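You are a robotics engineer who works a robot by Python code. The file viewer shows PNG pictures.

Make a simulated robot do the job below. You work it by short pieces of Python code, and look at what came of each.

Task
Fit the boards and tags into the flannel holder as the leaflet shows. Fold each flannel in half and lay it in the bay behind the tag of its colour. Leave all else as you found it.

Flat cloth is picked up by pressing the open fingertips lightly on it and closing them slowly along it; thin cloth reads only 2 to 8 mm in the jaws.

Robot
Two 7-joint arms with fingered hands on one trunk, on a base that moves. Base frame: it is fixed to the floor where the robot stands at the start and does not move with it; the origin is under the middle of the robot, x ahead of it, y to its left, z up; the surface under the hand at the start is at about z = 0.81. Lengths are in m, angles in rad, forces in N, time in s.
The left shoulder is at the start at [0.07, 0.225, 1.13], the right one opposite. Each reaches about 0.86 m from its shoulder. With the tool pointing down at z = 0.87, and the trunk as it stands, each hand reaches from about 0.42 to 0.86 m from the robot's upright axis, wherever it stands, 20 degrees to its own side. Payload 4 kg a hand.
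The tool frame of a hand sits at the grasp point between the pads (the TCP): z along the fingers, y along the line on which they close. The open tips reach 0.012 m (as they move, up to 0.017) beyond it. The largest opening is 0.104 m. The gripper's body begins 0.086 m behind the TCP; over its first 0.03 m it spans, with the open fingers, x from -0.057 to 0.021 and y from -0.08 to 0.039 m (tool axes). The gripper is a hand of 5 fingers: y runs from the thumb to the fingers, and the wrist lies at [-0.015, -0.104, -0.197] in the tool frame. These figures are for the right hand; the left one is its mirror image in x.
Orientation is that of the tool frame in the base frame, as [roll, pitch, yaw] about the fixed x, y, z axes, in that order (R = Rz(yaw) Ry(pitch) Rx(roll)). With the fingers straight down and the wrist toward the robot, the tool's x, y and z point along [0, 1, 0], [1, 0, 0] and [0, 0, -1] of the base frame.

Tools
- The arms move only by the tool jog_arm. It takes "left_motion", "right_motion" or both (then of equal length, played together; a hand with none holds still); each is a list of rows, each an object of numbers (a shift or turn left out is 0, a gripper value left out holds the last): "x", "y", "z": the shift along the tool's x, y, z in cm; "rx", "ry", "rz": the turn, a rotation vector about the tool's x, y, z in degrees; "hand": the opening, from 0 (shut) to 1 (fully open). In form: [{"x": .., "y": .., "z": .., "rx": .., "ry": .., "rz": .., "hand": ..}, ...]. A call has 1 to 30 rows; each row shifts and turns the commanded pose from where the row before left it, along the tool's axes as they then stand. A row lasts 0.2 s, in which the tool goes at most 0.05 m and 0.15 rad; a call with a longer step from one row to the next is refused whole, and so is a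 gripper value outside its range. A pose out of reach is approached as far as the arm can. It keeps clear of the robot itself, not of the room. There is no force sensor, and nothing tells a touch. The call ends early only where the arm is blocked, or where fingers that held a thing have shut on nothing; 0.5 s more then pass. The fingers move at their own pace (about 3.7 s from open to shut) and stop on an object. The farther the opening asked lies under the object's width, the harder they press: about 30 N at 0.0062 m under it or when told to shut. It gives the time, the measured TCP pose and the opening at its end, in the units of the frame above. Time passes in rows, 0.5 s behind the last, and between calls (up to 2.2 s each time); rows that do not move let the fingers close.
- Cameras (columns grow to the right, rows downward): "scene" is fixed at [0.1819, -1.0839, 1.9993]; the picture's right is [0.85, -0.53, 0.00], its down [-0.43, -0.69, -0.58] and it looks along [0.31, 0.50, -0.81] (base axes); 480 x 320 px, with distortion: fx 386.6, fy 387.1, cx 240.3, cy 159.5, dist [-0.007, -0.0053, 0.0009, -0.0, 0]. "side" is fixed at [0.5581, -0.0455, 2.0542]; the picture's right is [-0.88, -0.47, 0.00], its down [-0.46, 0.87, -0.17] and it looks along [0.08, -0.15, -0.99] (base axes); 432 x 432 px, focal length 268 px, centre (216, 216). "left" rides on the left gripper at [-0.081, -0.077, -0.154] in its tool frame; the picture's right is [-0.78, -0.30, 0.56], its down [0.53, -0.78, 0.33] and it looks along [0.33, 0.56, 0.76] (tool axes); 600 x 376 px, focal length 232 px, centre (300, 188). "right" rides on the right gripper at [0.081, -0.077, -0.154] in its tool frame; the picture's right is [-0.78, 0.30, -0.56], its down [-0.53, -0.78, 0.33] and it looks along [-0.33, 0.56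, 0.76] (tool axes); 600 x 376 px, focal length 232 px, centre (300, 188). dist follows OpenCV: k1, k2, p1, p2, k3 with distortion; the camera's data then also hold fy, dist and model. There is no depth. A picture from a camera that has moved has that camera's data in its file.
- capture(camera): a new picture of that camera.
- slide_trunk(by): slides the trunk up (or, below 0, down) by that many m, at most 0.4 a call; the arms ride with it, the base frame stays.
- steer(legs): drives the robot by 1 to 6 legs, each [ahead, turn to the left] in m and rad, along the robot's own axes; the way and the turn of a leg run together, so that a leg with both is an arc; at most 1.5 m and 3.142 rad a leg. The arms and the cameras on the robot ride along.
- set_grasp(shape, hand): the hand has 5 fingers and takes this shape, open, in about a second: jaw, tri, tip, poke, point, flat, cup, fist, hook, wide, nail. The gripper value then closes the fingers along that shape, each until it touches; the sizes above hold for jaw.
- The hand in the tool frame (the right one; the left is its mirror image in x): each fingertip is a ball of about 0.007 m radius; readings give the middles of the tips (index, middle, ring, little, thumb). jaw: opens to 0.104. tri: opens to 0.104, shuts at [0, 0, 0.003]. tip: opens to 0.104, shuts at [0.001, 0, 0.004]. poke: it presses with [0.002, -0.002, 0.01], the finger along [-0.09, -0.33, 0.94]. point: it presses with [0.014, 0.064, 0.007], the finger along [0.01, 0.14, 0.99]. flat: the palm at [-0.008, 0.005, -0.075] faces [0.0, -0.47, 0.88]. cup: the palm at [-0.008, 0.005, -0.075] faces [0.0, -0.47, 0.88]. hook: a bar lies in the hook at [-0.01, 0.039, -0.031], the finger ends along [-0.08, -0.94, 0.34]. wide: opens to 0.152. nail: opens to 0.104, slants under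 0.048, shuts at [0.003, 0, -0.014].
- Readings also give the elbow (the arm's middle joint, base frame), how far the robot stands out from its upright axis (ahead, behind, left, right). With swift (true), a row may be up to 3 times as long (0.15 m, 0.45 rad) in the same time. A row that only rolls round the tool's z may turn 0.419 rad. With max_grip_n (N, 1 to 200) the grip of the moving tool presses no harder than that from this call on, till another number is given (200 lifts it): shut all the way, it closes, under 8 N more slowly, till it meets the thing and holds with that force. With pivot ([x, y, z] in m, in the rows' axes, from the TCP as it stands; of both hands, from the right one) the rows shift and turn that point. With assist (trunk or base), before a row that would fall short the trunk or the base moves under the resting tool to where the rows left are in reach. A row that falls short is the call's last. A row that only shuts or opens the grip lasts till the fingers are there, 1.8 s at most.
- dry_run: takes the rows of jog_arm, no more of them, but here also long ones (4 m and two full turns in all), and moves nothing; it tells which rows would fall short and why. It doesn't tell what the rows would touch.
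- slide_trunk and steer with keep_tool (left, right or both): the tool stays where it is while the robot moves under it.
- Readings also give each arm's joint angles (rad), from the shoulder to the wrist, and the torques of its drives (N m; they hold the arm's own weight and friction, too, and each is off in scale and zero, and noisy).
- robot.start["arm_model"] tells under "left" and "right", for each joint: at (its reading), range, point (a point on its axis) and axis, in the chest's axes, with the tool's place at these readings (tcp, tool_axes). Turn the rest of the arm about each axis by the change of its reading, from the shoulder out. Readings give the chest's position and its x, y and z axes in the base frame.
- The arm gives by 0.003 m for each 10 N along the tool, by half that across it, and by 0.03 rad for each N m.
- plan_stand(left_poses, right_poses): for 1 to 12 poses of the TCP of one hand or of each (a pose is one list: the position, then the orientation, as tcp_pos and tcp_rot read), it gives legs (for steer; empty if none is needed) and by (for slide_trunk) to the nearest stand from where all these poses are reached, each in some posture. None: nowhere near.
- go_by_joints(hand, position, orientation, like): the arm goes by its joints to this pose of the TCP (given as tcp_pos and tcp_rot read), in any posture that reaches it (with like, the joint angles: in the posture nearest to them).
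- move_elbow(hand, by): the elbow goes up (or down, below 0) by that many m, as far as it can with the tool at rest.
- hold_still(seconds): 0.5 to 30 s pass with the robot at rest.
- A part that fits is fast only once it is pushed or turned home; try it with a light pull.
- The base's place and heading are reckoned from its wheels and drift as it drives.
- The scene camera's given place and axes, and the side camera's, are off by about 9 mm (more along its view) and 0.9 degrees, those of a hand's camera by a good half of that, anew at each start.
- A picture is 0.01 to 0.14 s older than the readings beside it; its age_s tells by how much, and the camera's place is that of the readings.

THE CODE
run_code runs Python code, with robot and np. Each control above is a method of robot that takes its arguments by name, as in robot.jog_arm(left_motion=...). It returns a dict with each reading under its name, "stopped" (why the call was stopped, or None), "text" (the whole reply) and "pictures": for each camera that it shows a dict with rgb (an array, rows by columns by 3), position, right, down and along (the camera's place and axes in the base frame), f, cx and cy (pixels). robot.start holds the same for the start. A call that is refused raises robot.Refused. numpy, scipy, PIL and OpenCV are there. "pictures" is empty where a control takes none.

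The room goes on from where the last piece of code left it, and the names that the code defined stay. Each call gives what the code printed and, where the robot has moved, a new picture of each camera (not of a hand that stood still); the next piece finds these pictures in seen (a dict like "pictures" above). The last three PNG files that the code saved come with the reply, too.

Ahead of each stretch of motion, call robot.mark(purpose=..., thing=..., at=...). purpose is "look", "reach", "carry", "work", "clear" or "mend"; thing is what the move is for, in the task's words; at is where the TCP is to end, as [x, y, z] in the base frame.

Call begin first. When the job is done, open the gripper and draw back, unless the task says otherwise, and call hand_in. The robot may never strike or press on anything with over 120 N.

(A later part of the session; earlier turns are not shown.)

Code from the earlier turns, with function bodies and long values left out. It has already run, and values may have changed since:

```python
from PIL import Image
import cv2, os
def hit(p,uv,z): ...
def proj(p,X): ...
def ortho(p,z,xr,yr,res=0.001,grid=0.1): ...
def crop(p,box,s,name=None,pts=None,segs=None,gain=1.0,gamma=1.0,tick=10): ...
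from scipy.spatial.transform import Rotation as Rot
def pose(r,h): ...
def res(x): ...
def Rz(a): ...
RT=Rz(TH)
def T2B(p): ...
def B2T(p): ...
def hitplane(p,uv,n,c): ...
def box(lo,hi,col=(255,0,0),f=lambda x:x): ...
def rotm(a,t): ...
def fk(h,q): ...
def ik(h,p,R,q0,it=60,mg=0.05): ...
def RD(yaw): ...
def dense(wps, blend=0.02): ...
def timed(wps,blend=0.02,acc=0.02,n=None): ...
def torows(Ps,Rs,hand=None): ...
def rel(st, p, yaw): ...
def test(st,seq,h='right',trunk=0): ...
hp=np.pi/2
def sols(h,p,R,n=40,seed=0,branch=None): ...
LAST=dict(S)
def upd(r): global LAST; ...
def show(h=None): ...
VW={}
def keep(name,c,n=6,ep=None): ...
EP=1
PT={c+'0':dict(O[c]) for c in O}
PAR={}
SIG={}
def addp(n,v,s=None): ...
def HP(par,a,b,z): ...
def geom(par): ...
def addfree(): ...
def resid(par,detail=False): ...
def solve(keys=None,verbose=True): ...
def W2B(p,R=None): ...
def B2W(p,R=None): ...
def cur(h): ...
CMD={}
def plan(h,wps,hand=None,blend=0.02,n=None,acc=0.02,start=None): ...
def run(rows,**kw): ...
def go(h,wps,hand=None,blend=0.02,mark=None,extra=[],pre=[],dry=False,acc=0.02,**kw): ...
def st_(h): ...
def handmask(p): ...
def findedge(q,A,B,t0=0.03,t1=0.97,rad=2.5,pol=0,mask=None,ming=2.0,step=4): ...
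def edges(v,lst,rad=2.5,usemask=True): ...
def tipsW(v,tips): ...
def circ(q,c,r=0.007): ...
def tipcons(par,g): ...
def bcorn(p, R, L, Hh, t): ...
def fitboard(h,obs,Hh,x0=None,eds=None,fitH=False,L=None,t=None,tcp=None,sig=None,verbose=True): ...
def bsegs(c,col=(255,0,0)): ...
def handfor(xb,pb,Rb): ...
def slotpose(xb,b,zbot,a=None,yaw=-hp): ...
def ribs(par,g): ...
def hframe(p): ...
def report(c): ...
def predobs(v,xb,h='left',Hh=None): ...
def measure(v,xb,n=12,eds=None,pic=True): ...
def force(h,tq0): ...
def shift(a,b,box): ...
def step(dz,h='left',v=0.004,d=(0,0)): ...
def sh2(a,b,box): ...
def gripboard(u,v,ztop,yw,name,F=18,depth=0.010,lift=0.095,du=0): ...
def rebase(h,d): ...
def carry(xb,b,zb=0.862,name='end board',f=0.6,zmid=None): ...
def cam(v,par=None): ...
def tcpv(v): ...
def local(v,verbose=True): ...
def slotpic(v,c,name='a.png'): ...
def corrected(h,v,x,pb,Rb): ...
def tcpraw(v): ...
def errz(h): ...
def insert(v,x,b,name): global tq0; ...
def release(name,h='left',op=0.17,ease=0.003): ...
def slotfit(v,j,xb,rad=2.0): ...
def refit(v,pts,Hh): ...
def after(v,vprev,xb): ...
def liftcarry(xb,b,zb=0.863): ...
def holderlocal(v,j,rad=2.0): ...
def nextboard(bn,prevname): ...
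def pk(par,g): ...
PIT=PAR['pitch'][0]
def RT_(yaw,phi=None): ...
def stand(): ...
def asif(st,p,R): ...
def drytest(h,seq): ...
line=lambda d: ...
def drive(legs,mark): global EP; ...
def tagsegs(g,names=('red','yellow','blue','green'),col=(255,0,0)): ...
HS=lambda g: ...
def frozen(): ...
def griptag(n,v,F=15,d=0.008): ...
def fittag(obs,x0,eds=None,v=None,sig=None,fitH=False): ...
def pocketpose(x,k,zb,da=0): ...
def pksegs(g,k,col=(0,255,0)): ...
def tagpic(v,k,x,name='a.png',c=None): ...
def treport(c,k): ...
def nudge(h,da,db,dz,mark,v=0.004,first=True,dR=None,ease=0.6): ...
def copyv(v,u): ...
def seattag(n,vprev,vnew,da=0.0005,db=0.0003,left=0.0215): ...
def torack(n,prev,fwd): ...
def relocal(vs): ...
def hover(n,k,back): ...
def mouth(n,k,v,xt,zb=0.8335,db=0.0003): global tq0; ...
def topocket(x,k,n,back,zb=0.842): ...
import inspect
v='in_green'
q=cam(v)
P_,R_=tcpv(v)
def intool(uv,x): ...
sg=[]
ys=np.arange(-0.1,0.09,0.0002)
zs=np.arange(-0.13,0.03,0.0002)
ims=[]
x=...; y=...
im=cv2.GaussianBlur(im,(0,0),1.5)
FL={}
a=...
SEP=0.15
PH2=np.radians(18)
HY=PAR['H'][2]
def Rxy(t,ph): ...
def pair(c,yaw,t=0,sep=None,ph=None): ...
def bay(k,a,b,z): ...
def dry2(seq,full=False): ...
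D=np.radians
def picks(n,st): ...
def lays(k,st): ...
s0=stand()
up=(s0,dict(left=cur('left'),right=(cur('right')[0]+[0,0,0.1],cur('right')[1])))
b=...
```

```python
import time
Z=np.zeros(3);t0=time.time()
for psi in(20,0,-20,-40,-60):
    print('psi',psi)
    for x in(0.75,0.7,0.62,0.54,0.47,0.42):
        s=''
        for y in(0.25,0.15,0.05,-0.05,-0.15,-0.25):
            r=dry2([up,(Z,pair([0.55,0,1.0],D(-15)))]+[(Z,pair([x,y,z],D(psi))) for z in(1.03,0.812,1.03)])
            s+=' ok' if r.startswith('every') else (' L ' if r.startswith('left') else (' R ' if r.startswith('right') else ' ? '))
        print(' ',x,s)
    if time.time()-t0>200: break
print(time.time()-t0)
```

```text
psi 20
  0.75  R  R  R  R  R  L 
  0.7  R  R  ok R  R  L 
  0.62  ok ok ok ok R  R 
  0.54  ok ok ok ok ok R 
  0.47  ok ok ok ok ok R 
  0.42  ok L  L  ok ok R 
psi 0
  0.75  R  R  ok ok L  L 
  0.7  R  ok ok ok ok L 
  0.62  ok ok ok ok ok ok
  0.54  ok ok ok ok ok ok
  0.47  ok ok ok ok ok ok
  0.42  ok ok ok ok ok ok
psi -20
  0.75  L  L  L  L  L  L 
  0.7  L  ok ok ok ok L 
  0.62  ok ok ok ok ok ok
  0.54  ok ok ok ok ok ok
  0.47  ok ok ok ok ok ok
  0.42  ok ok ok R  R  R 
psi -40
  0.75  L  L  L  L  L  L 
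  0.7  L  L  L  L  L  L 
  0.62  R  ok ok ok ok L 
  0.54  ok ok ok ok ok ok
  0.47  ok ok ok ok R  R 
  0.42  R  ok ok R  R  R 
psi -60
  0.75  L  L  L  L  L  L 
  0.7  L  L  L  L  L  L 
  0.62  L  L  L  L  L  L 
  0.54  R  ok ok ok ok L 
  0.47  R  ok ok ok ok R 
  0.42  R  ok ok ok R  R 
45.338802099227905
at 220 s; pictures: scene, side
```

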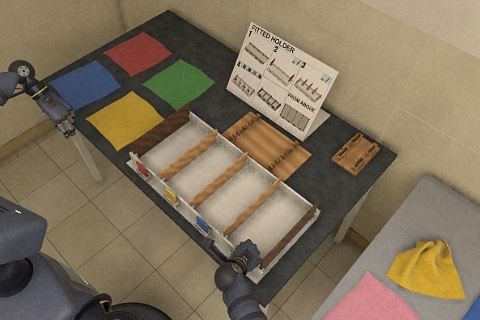

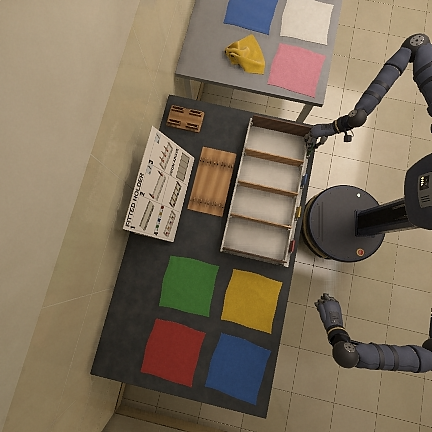

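```python
def go2(w,hand=None,blend=0.02,acc=0.02,mark=None,pre=None,extra=[],dry=False,**kw):
    n=max(len(plan(h,w[h],hand,blend,acc=acc)[0]) for h in w);rows={};ends={}
    for h in w:
        r,ends[h]=plan(h,w[h],hand,blend,n=n,acc=acc);rows[h]=(pre[h] if pre else [])+r+extra
    return exec2(rows,ends,mark,dry,**kw)
def exec2(rows,ends,mark,dry=False,**kw):
    n=len(rows['left'])
    d=robot.dry_run(**{h+'_motion':r[:30] for h,r in rows.items()})['text'].split('\n')[0]
    if dry or 'every row' not in d: print(n,'rows;',d);return None
    if mark: robot.mark(purpose=mark[0],thing=mark[1],at=[float(a) for a in (ends['left'][0]+ends['right'][0])/2])
    CMD.update(ends);r=run(rows,**kw);print(n,'rows')
    for h in rows:
        p,R=pose(LAST,h);print(h,'err mm',((B2W(p)-B2W(ends[h][0]))*1000).round(1),'rot',np.degrees(Rot.from_matrix(RT.T@R@ends[h][1].T@RT).as_rotvec()).round(2));st_(h)
    return r
def asif2(st,pp): return {h:asif(st,*pp[h]) for h in pp}
SB=np.array([-0.13,-0.05,D(25)]);cB,aB=FL['blue']
T=asif2(SB,pair([*cB,0.965],aB))
pre=release('green tag','right',op=0.22,ease=0.004);run({'right':pre[:2]})
pc,Rc=B2W(*CMD['right'])
r=go2(dict(right=[(np.r_[pc[:2],0.955],Rc,0.025),(*T['right'],0.045)],left=[(*T['left'],0.045)]),blend=0.03,mark=('reach','blue flannel'))
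print(LAST['left_fingertips'],LAST['right_fingertips'],LAST['left_opening'],LAST['right_opening'])
if r:
    s=stand();d=SB[:2]-s[:2];b=np.arctan2(d[1],d[0])
    drive([[0,float(b-s[2])],[float(np.hypot(*d)),0],[0,float(SB[2]-b)]],('reach','blue flannel',(*cB,0.81)))
    keep('preB_R','right',10);keep('preB_L','left',10)
```

```text
11 rows
right err mm [-1.9 -0.1  0.6] rot [ 0.13  0.05 -0.11]
right [ 0.1839 -0.5202  0.9656] yaw -20.8 open 0.0241 q [1.511, 0.291, -1.613, 2.033, -2.327, 1.758, -0.806] tq [14.55, -0.62, 5.91, 0.48, -0.88, 0.21, -0.09] elb [ 0.15 -0.85  1.16] chest z 1.1789 t 223.9
left err mm [-0.1 -0.1 -0.4] rot [ 0.12 -0.02 -0.09]
left [ 0.2388 -0.3799  0.9646] yaw -20.78 open 0.0272 q [1.349, 0.909, -1.365, 1.726, 1.548, -0.92, 0.33] tq [14.81, 4.56, 4.78, 0.97, 0.12, 0.73, -0.19] elb [-0.1  -0.11  1.13] chest z 1.1789 t 223.9
[[-0.0077, 0.0203, 0.0042], [0.0094, 0.0194, 0.0042], [0.0257, -0.0076, -0.0548], [0.0359, -0.0078, -0.062], [0.0004, -0.0213, 0.0032]] [[0.0091, 0.0194, 0.0044], [-0.0093, 0.0188, 0.004], [-0.0252, -0.0076, -0.0543], [-0.0359, -0.0098, -0.0621], [0.0005, -0.0202, 0.0035]] 0.0272 0.0241
stand [-0.1358 -0.0421] 24.83 t 232.5
at 232 s; pictures: scene, right, left, side
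```

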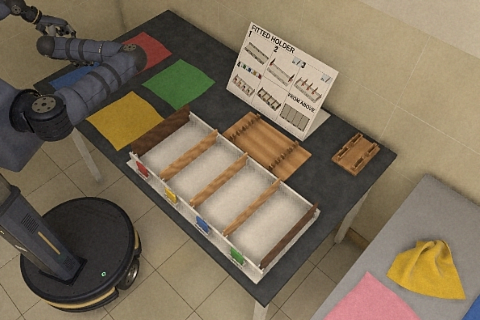

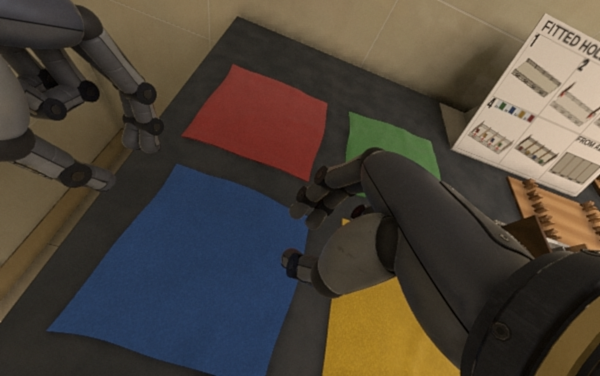

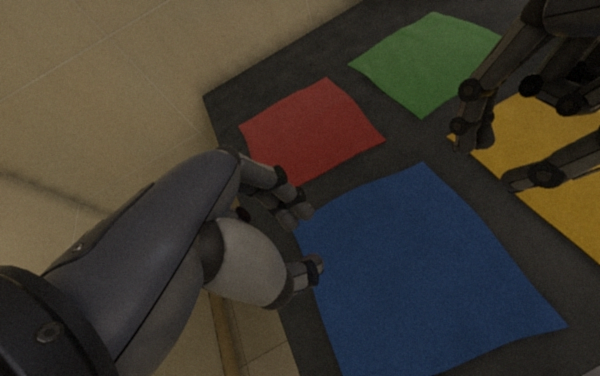

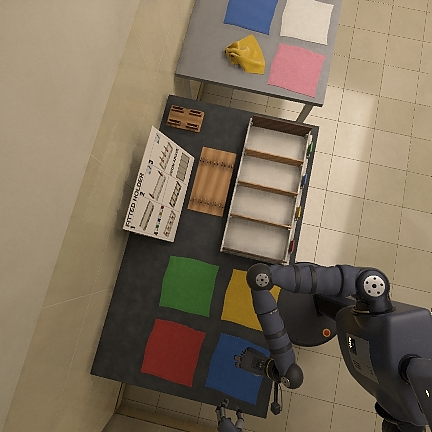

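```python
for v in('preB_R','preB_L'): addp('v_'+v,np.zeros(6),[0.0007]*3+[0.002]*3)
g=geom(PAR)
print([k for k in g if len(k)==3 and k[0] in 'rgby'])
PT['preB_R']={'rFL':(232.5,64),'rFR':(328,103),'gFL':(349,112),'lBL':(451,149),'lTL':(545,13)}
PT['preB_L']={'bFR':(423,161),'bNR':(568,325.5),'rFL':(238.5,126.5),'rFR':(327,77),'gFL':(348,64),'gNL':(421.5,118),'gFR':(433.5,11.5)}
for v in('preB_R','preB_L'):
    print({k:((hit(cam(v),uv,g[k][2])-g[k])[:2]*1000).round(1) for k,uv in PT[v].items()})
SIG['e%d'%EP][:]=[0.02,0.02,0.03]
relocal(['preB_R','preB_L'])
ims=[ortho(cam(v),0.804,(0.15,0.47),(0.08,0.42),0.0006,0.05) for v in('preB_L','preB_R','sideF')]
Image.fromarray((255*(np.hstack(ims)/255.)**0.7).astype(np.uint8)).save('a.png')
print(stand(),cur('left')[0],cur('right')[0])
```

```text
['bFR', 'bNR', 'gFL', 'gFR', 'gNL', 'gNR', 'rFL', 'rFR', 'yFL', 'yNL', 'yNR']
{'rFL': array([[-15.8,   9.7,   0. ]]), 'rFR': array([[-12.9,   6.9,   0. ]]), 'gFL': array([[-16.6,   5.2,   0. ]]), 'lBL': array([[-10.6,   5. ,   0. ]]), 'lTL': array([[-2.3,  1.3,  0. ]])}
{'bFR': array([[-16.1,   5.8,   0. ]]), 'bNR': array([[-15.8,   1.3,   0. ]]), 'rFL': array([[-19.8,   9.4,   0. ]]), 'rFR': array([[-19. ,   8.7,  -0. ]]), 'gFL': array([[-17.7,   6. ,   0. ]]), 'gNL': array([[-14.3,   4. ,   0. ]]), 'gFR': array([[-15.,   9.,   0.]])}
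e [ 0.0304 -0.0015 -0.0371] [('preB_R', array([ 0.1,  0. , -0.5, -0.1,  1.5,  0.6]), {}), ('preB_L', array([-0.1, -0. ,  0.3, -0.4, -0.9, -0.7]), {'gFL': [-1.1, 0.2]})]
[-0.1217 -0.0406  0.4229] [0.3327 0.3254 0.9653] [0.3135 0.1748 0.9655]
at 232 s; pictures: a.png
```

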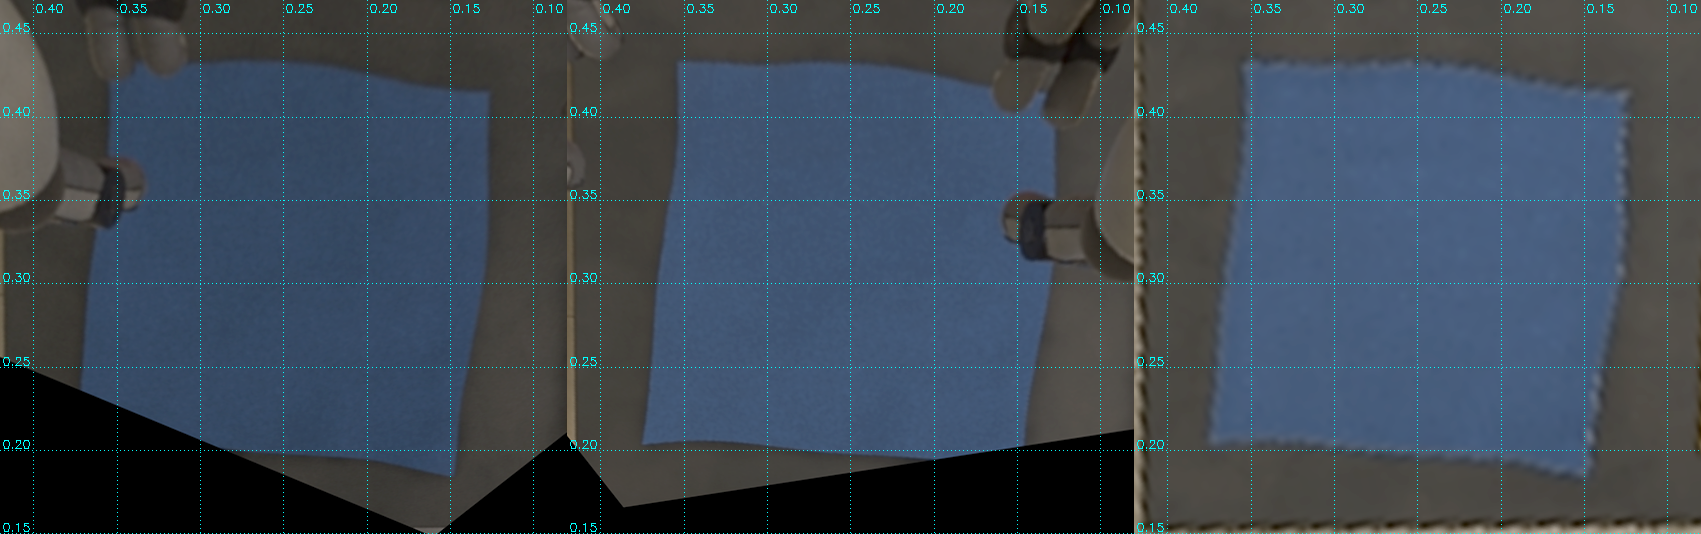

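```python
FL['blue']=(np.array([0.3105,0.2485]),D(-5.3));cB,aB=FL['blue']
CMD.clear()
T=pair([*cB,0.8215],aB,t=D(-3.6))
r=go2({h:[(T[h][0]+[0,0,0.03],T[h][1],0.04),(*T[h],0.012)] for h in T},hand=0.45,blend=0.01,mark=('reach','blue flannel'))
def tipsW(h):
    p,R=cur(h);return p+np.array(LAST[h+'_fingertips'])@R.T
for h in T: print(h,LAST[h+'_fingertips'],LAST[h+'_opening']);print((tipsW(h)-[0,0,0.007]).round(4))
keep('lowB_R','right',8);keep('lowB_L','left',8)
```

```text
7 rows
left err mm [ 1.3 -1.3  0.2] rot [ 0.01 -0.19 -0.06]
left [0.3187 0.3219 0.8217] yaw -5.36 open 0.0462 q [1.061, 0.909, -1.438, 1.681, 1.342, -0.572, 0.3] tq [13.82, 5.32, 4.29, 1.76, 0.04, 0.6, -0.13] elb [-0.08  0.5   1.08] chest z 1.1798 t 235.1
right err mm [ 0.   0.1 -0.2] rot [ 0.1   0.4  -0.15]
right [0.3036 0.1739 0.8213] yaw -5.46 open 0.046 q [1.337, 0.218, -1.939, 1.911, -2.639, 1.595, -0.628] tq [14.97, -1.74, 6.07, 1.43, -0.79, 0.41, -0.03] elb [ 0.34 -0.14  1.1 ] chest z 1.1798 t 235.1
left [[-0.0078, 0.0297, 0.0038], [0.0082, 0.0312, 0.0044], [0.0257, -0.0076, -0.0548], [0.0359, -0.0078, -0.062], [0.0, -0.0306, 0.0032]] 0.0462
[[0.3475 0.3106 0.8155]
 [0.3507 0.3254 0.8101]
 [0.3121 0.3641 0.8583]
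 [0.3128 0.376  0.862 ]
 [0.2884 0.3238 0.8096]]
right [[0.0086, 0.0308, 0.0036], [-0.009, 0.0298, 0.0047], [-0.0252, -0.0076, -0.0543], [-0.0359, -0.0098, -0.0621], [0.0004, -0.0312, 0.0029]] 0.046
[[0.3351 0.1802 0.8153]
 [0.3329 0.1639 0.8087]
 [0.2897 0.1342 0.8576]
 [0.2861 0.1219 0.8616]
 [0.2728 0.1781 0.8099]]
at 235 s; pictures: scene, right, left, side
```

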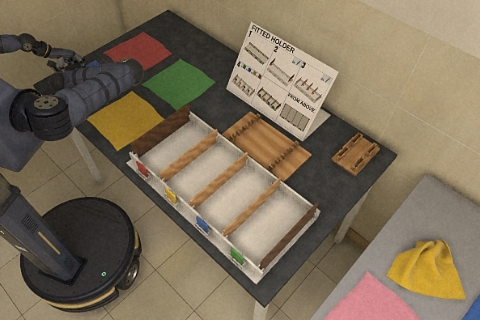

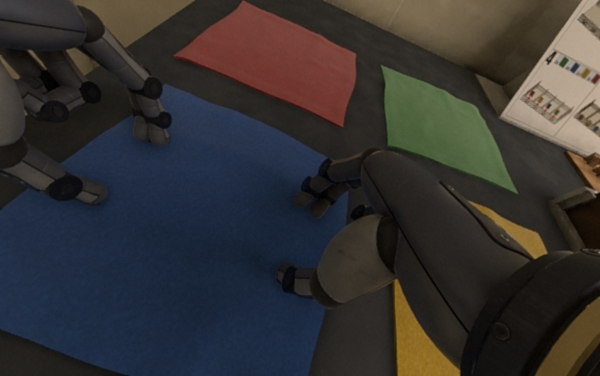

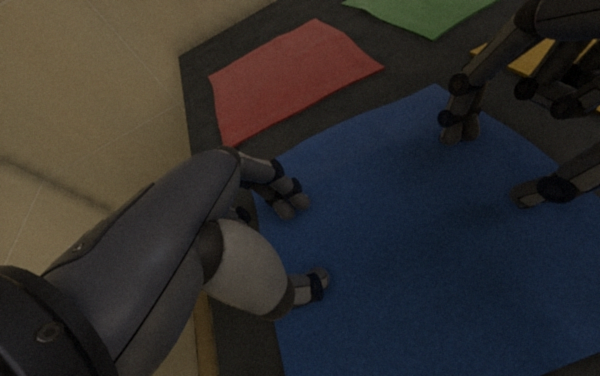

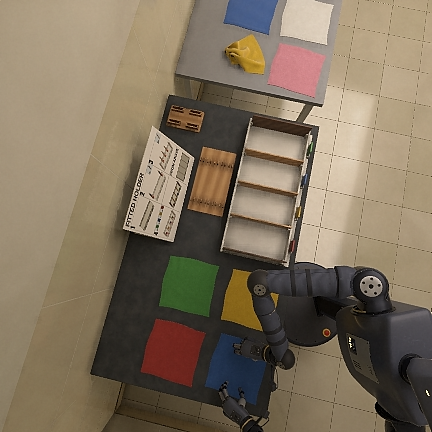

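```python
TQ={h:LAST[h+'_joint torques'] for h in('left','right')};E0={h:errz(h) for h in TQ};F0={h:np.array(LAST[h+'_fingertips']) for h in TQ}
T=dict(left=pair([cB[0]-0.001,cB[1]+0.001,0.8122],aB,t=D(-3.3))['left'],right=pair([*cB,0.8127],aB,t=D(-4.5))['right'])
r=go2({h:[(*T[h],0.004)] for h in T},mark=('reach','blue flannel'))
def touch():
    for h in('left','right'): print(h,'give',round(errz(h)-E0[h],2),force(h,TQ[h]),'tips',((np.array(LAST[h+'_fingertips'])-F0[h])[[0,1,4]]*1000).round(1).tolist(),(tipsW(h)[[0,1,4],2]-0.007).round(4))
touch()
```

```text
3 rows
left err mm [ 1.3 -1.7  2.9] rot [-0.01  0.22 -0.06]
left [0.3177 0.3224 0.8151] yaw -5.36 open 0.0464 q [1.054, 0.899, -1.442, 1.662, 1.351, -0.574, 0.286] tq [12.71, 4.81, 2.82, 1.67, 0.09, 0.27, -0.21] elb [-0.07  0.5   1.07] chest z 1.1799 t 236.2
right err mm [-0.3  0.1  2.4] rot [-0.06  0.33 -0.07]
right [0.3033 0.174  0.8151] yaw -5.36 open 0.046 q [1.326, 0.204, -1.955, 1.895, -2.66, 1.6, -0.621] tq [12.85, -1.24, 4.74, 0.96, -0.23, 0.04, -0.19] elb [ 0.34 -0.13  1.09] chest z 1.1799 t 236.2
left give 2.7 [0.3 0.9 2.7] tips [[0.0, 0.0, 0.0], [0.0, 0.0, 0.0], [0.0, 0.0, 0.0]] [0.8085 0.8031 0.8034]
right give 2.6 [-0.8 -0.5  5.7] tips [[0.0, 0.0, 0.0], [0.0, 0.0, 0.0], [-0.6, 1.0, 0.3]] [0.8096 0.803  0.8028]
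at 236 s; pictures: scene, right, left, side
```

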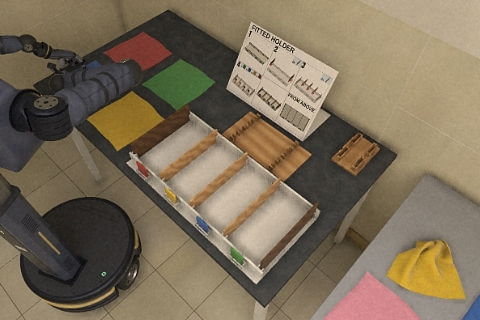

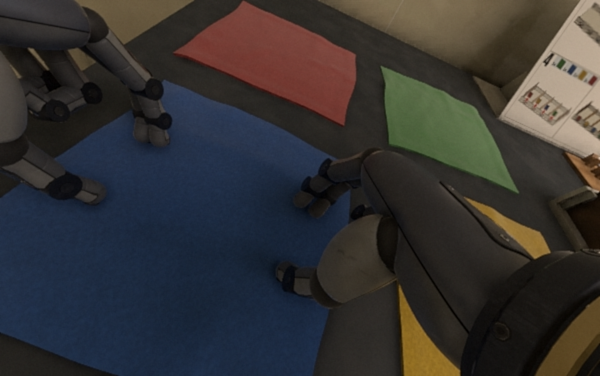

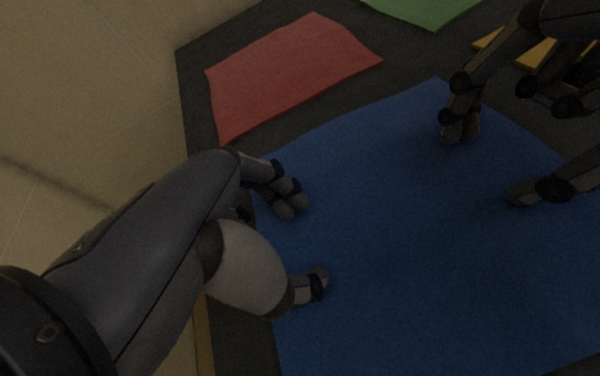

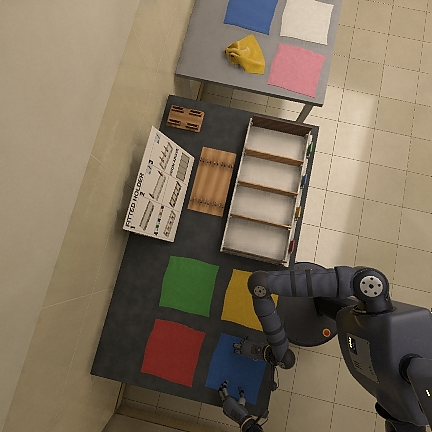

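```python
def pinch(name,yaw,op0=0.45,dt=D(-4.5),n=10,F=15):
    rows={};ends={};ax=RD(yaw)[:,0]
    for h in('left','right'):
        pc,Rc=B2W(*CMD[h]);ops=np.linspace(op0,0,n+1);d=0.014+0.104*np.maximum(ops,0.1);f=(1/d-1/d[0])/(1/d[-1]-1/d[0])
        W=[W2B(pc,Rot.from_rotvec(ax*dt*a).as_matrix()@Rc) for a in np.r_[0,f[:-1]]]
        r=torows(np.array([w[0] for w in W]),np.array([w[1] for w in W]))
        for i,row in enumerate(r): row['hand']=float(ops[i+1])
        rows[h]=r+[{},{}];ends[h]=W[-1]
    return exec2(rows,ends,('work',name),max_grip_n=F)
r=pinch('blue flannel',aB);touch();print(LAST['left_opening'],LAST['right_opening'],LAST['left_fingertips'],LAST['right_fingertips'])
keep('pinB_R','right',8);keep('pinB_L','left',8)
Image.fromarray(np.vstack([crop(cam(v),(0,40,600,376),2.2,gamma=0.6,tick=50) for v in('pinB_R','pinB_L')])).save('a.png')
```

```text
12 rows
left err mm [ 0.3 -1.5  1.9] rot [0.13 0.01 0.02]
left [0.3167 0.3226 0.8141] yaw -5.3 open 0.0 q [1.012, 0.93, -1.429, 1.693, 1.306, -0.476, 0.284] tq [12.12, 6.46, 2.67, 1.86, 0.12, 0.16, -0.24] elb [-0.09  0.5   1.07] chest z 1.1798 t 239.7
right err mm [0.1 0.4 1.9] rot [ 0.16 -0.09 -0.05]
right [0.3037 0.1743 0.8146] yaw -5.37 open 0.0061 q [1.323, 0.168, -1.997, 1.892, -2.721, 1.663, -0.59] tq [12.32, -1.85, 4.11, 1.65, 0.05, 0.09, -0.22] elb [ 0.34 -0.12  1.09] chest z 1.1798 t 239.7
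left give 1.7 [ 2.9 -1.7  1. ] tips [[-2.1, -24.4, 1.0], [0.7, -22.9, -1.0], [-0.5, 29.1, 1.0]] [0.8063 0.8023 0.8031]
right give 2.1 [1.4 0.2 5.2] tips [[-1.0, -23.3, -1.0], [0.2, -19.8, -2.2], [2.0, 31.7, -3.3]] [0.8087 0.8041 0.8088]
0.0 0.0061 [[-0.0099, 0.0053, 0.0048], [0.0089, 0.0083, 0.0034], [0.0257, -0.0076, -0.0548], [0.0359, -0.0078, -0.062], [-0.0005, -0.0015, 0.0042]] [[0.0076, 0.0075, 0.0026], [-0.0088, 0.01, 0.0025], [-0.0247, -0.0045, -0.0652], [-0.0382, -0.0057, -0.0701], [0.0024, 0.0005, -0.0004]]
at 240 s; pictures: scene, right, left, side, a.png
```

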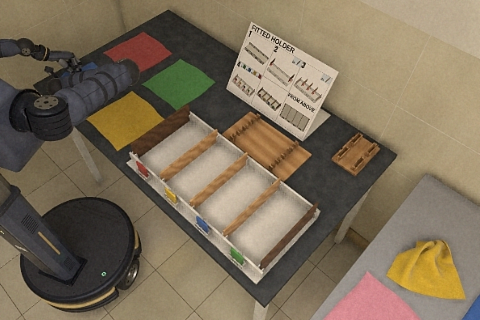

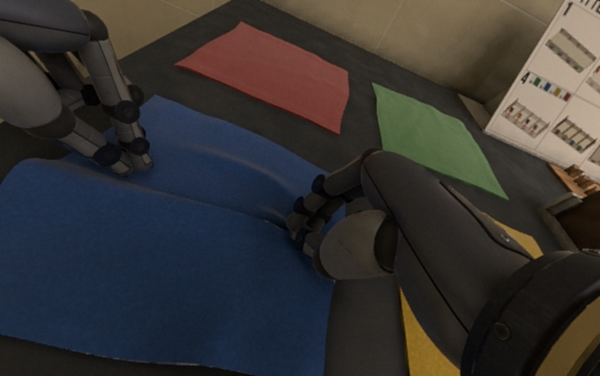

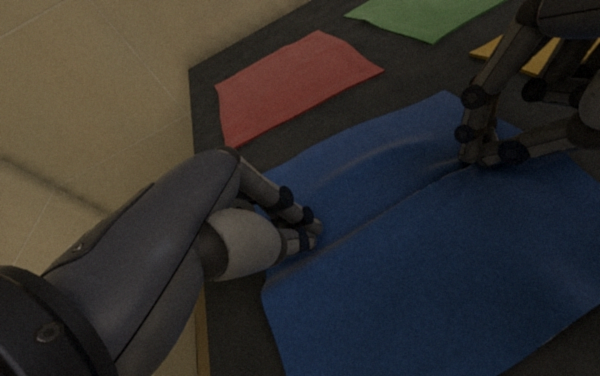

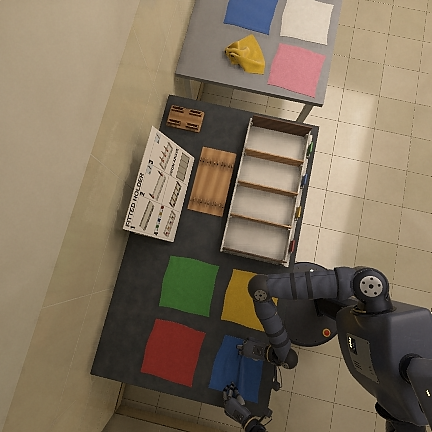

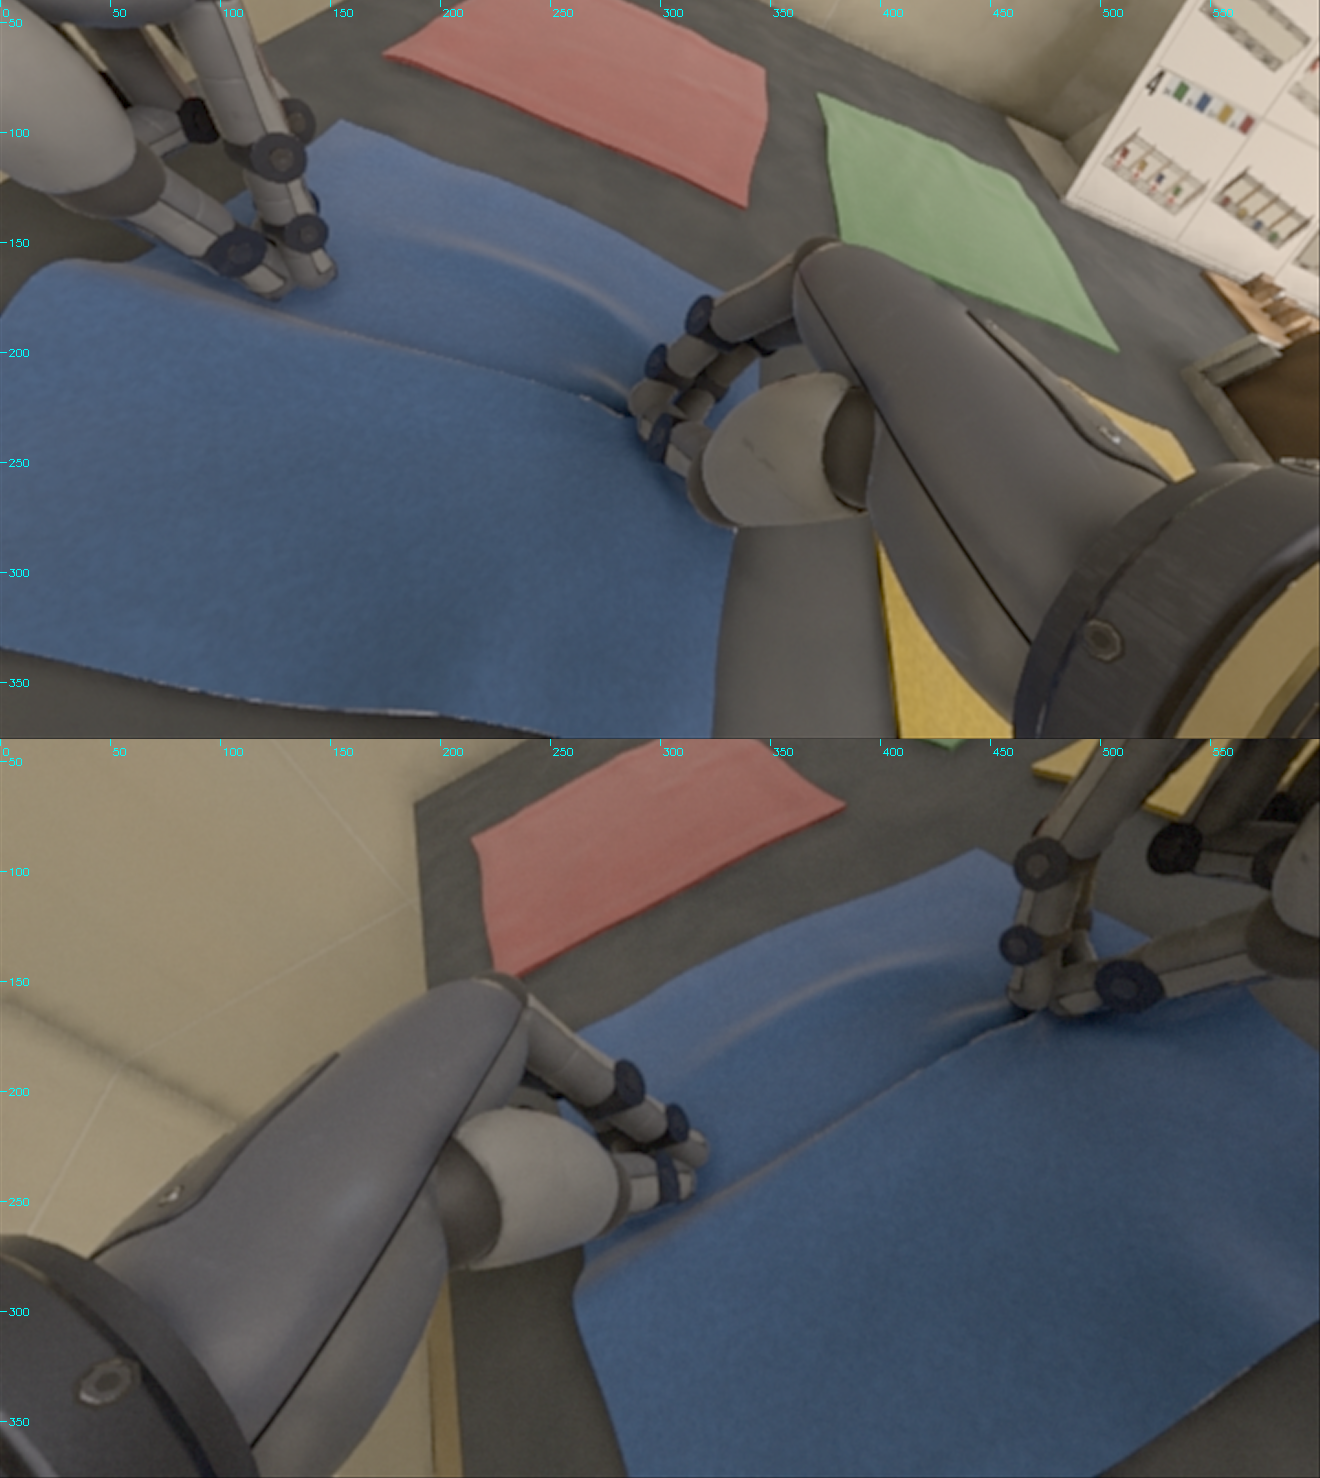

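```python
keep('pinB_R','right',20);keep('pinB_L','left',20)
Image.fromarray(np.vstack([np.hstack([crop(cam('pinB_R'),(60,110,180,210),7,gamma=0.55),crop(cam('pinB_R'),(240,180,360,280),7,gamma=0.55)]),np.hstack([crop(cam('pinB_L'),(245,190,365,290),7,gamma=0.5),crop(cam('pinB_L'),(425,100,545,200),7,gamma=0.5)])])).save('a.png')
keep('sideT','side',12)
ims=[ortho(cam(v),0.804,(0.15,0.47),(0.08,0.42),0.0006,0.05) for v in('pinB_L','pinB_R','sideT')]
Image.fromarray((255*(np.hstack(ims)/255.)**0.6).astype(np.uint8)).save('b.png')
```

```text
at 240 s; pictures: a.png, b.png
```

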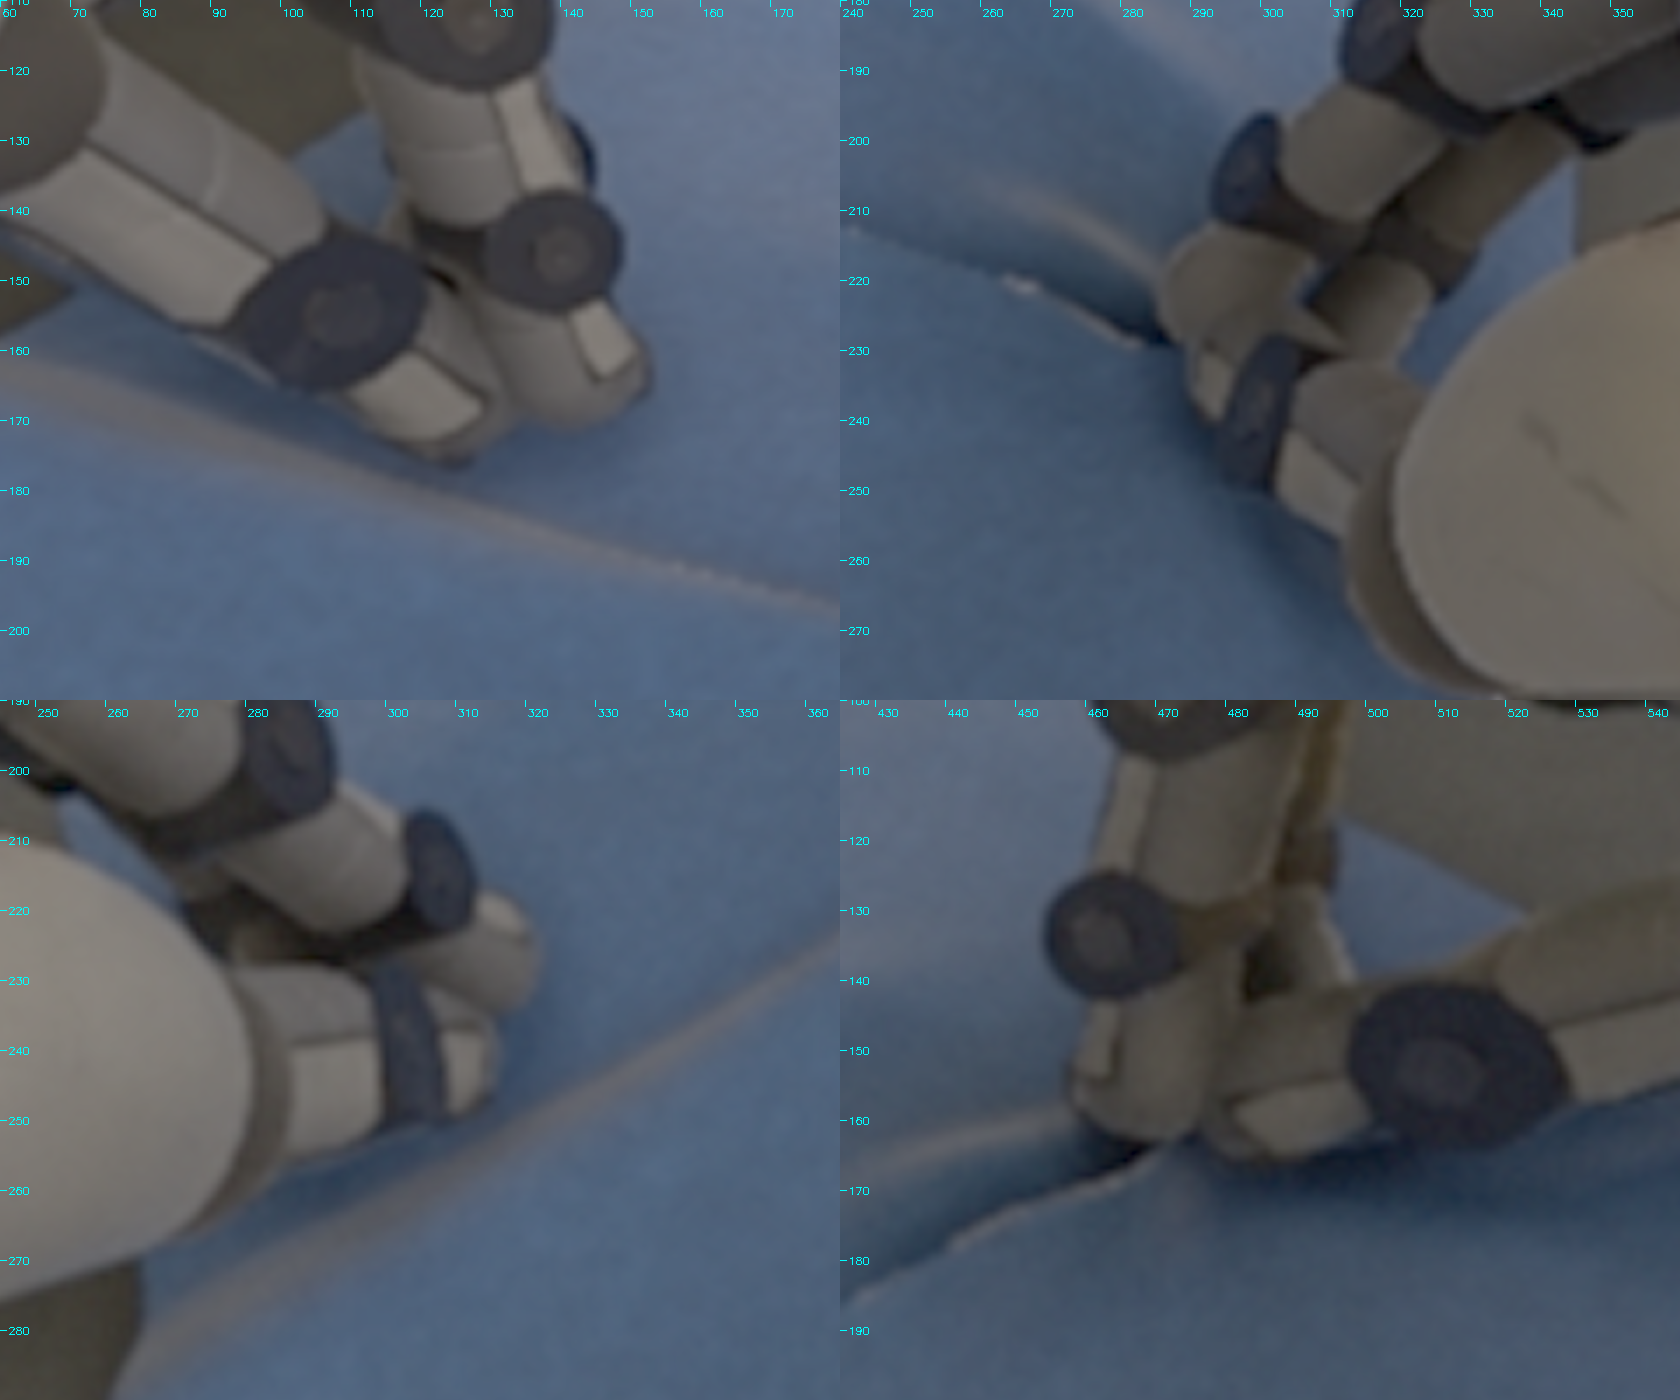

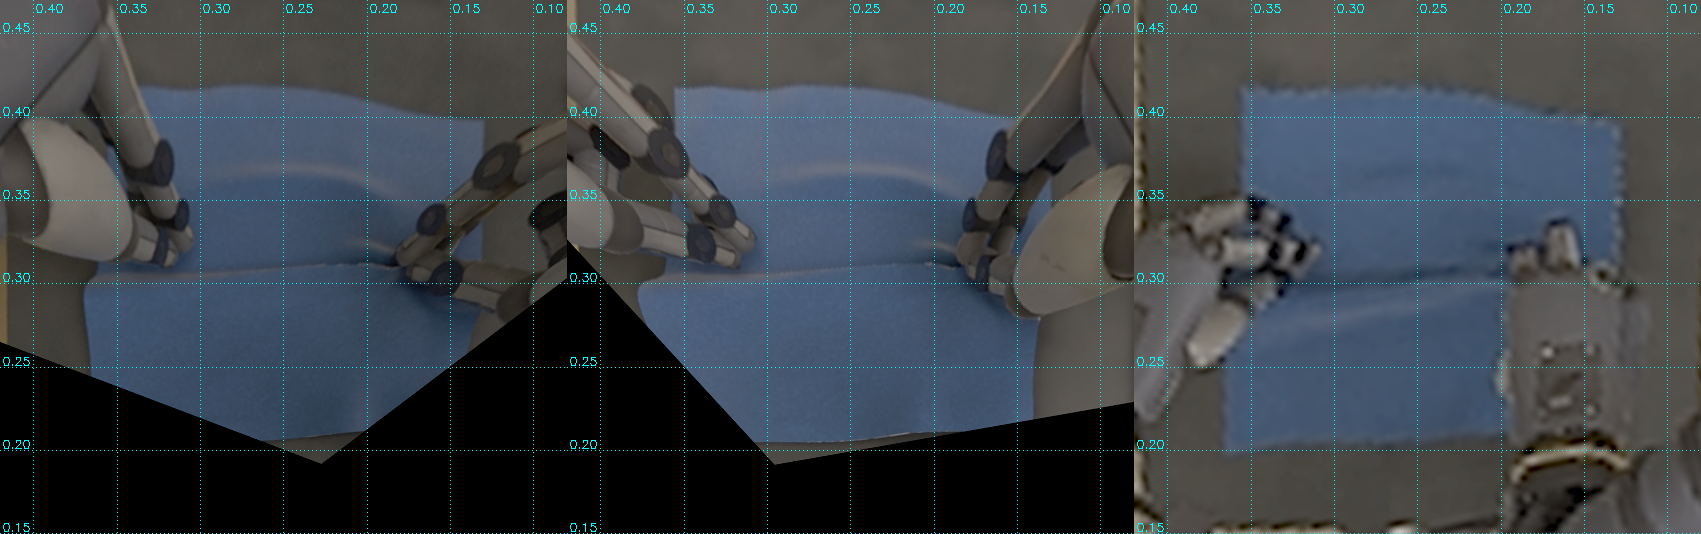

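```python
pr,Rr=B2W(*CMD['right']);pl,Rl=B2W(*CMD['left'])
TL=pair([cB[0]-0.010,cB[1]+0.001,0.828],aB,t=D(-3.2))['left']
w=dict(right=[(pr+[0,0,0.014],Rr,0.006)],left=[(pl+[0,0,0.012],Rl,0.01),(*TL,0.01)])
n=5;rows={};ends={}
for h in w: rows[h],ends[h]=plan(h,w[h],None,0.004,n=n)
rows['left'][2]['hand']=0.64
for h in w: rows[h]=rows[h]+[{} for i in range(7)]
exec2(rows,ends,('mend','blue flannel'))
print(LAST['left_opening'],LAST['right_opening'],LAST['left_fingertips'],LAST['right_fingertips'])
def look(n,box=(0,40,600,376)):
    keep(n+'_R','right',10);keep(n+'_L','left',10)
    Image.fromarray(np.vstack([crop(cam(n+v),box,2.2,gamma=0.6,tick=50) for v in('_R','_L')])).save('a.png')
look('t1')
```

```text
STOPPED: stopped in row 11 (right hand): the held thing left the tool; the commanded pose is now the measured one
t: 242.1
left_tcp_pos: [0.1682, 0.3922, 0.8288]
left_tcp_rot: [3.083, 0.317, 1.764]
left_opening: 0.0642
left_shape: tri
left_fingertips: [[-0.009, 0.0405, 0.004], [0.0093, 0.04, 0.0038], [0.0257, -0.0076, -0.0548], [0.0359, -0.0078, -0.062], [-0.0004, -0.0411, 0.0023]]
left_joint angles: [1.059, 0.941, -1.424, 1.723, 1.339, -0.595, 0.318]
left_joint torques: [13.45, 5.53, 4.17, 1.83, 0.08, 0.66, -0.13]
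left_elbow: [-0.261, 0.4449, 1.079]
right_tcp_pos: [0.2081, 0.2487, 0.8268]
right_tcp_rot: [2.978, -0.31, 1.832]
right_opening: 0.0
right_shape: tri
right_fingertips: [[0.0087, 0.0064, 0.0057], [-0.0102, 0.0017, 0.004], [-0.0249, -0.0067, -0.0585], [-0.0361, -0.0072, -0.0639], [0.0014, -0.0001, 0.0015]]
right_joint angles: [1.344, 0.175, -1.977, 1.918, -2.697, 1.681, -0.6]
right_joint torques: [14.75, -1.6, 5.62, 1.49, -0.79, 0.49, -0.04]
right_elbow: [0.332, -0.023, 1.098]
left joints allow a turn about the tool's z of: [0.0, -2.967]
right joints allow a turn about the tool's z of: [5.061, -0.524]
trunk travel left (down, up): [-0.675, 0.265]
robot x, y, heading: [-0.1346, -0.0834, 0.726]
stands out: [0.62, 0.27, 0.55, 0.33]
chest position: [-0.1331, -0.0832, 1.1798]
chest axes: [[0.7472, 0.6646, -0.0002], [-0.6646, 0.7472, -0.0001], [0.0, 0.0002, 1.0]]
stopped in row 11 (right hand): the held thing left the tool; the commanded pose is now the measured one
12 rows
right err mm [-0.2 -0.1  0.1] rot [-0.01  0.08  0.  ]
right [0.3033 0.1737 0.8268] yaw -5.29 open 0.0 q [1.344, 0.175, -1.977, 1.918, -2.697, 1.681, -0.6] tq [14.75, -1.6, 5.62, 1.49, -0.79, 0.49, -0.04] elb [ 0.34 -0.12  1.1 ] chest z 1.1798 t 242.1
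left err mm [ 0.7 -1.6  0.8] rot [-0.19  0.02  0.03]
left [0.3081 0.3226 0.8288] yaw -5.26 open 0.0642 q [1.059, 0.941, -1.424, 1.723, 1.339, -0.595, 0.318] tq [13.45, 5.53, 4.17, 1.83, 0.08, 0.66, -0.13] elb [-0.09  0.5   1.08] chest z 1.1798 t 242.1
0.0642 0.0 [[-0.009, 0.0405, 0.004], [0.0093, 0.04, 0.0038], [0.0257, -0.0076, -0.0548], [0.0359, -0.0078, -0.062], [-0.0004, -0.0411, 0.0023]] [[0.0087, 0.0064, 0.0057], [-0.0102, 0.0017, 0.004], [-0.0249, -0.0067, -0.0585], [-0.0361, -0.0072, -0.0639], [0.0014, -0.0001, 0.0015]]
at 242 s; pictures: scene, right, left, side, a.png
```

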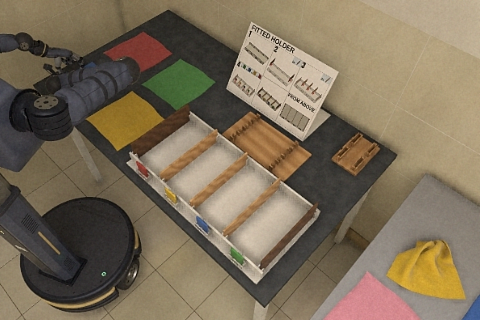

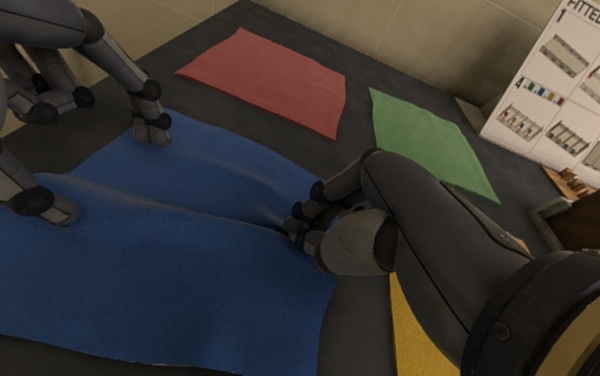

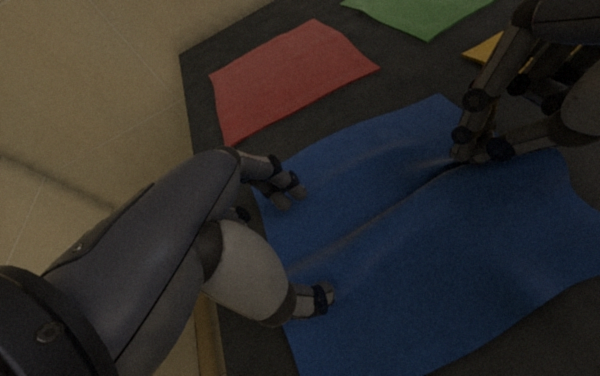

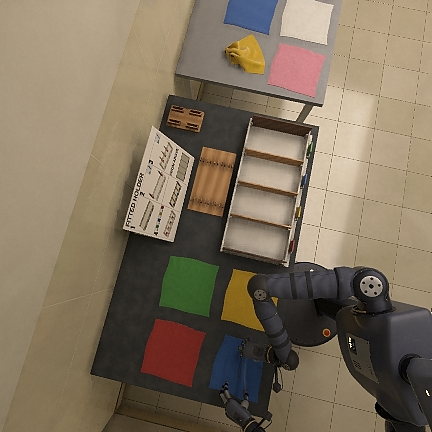

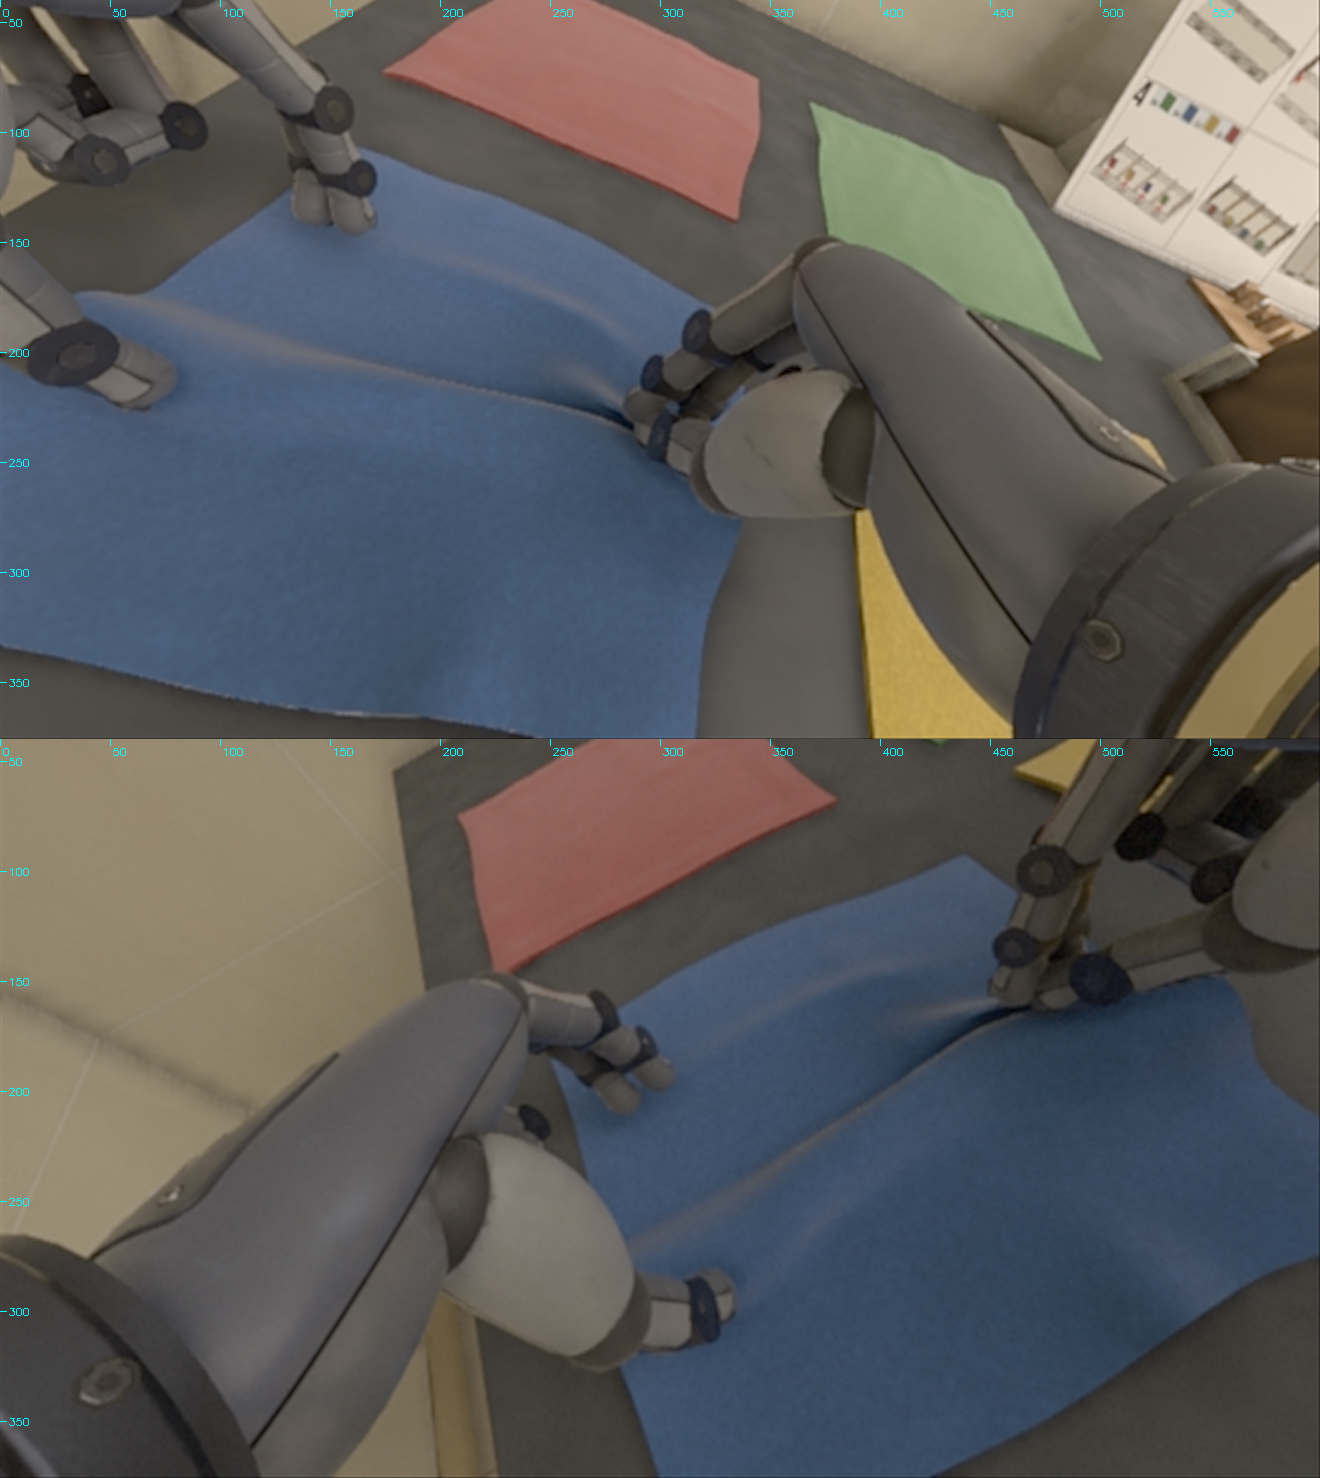

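```python
keep('t1_R','right',20);keep('t1_L','left',24)
Image.fromarray(np.vstack([np.hstack([crop(cam(a+'_R'),(240,180,360,280),7,gamma=0.55),crop(cam(a+'_L'),(410,100,570,200),7,gamma=0.5)]) for a in('pinB','t1')])).save('a.png')
keep('sideT','side',12);keep('sceneT','scene',12)
ims=[ortho(cam(v),0.804,(0.15,0.47),(0.08,0.42),0.0006,0.05) for v in('t1_L','t1_R','sideT')]
Image.fromarray((255*(np.hstack(ims)/255.)**0.6).astype(np.uint8)).save('b.png')
```

```text
at 242 s; pictures: a.png, b.png
```

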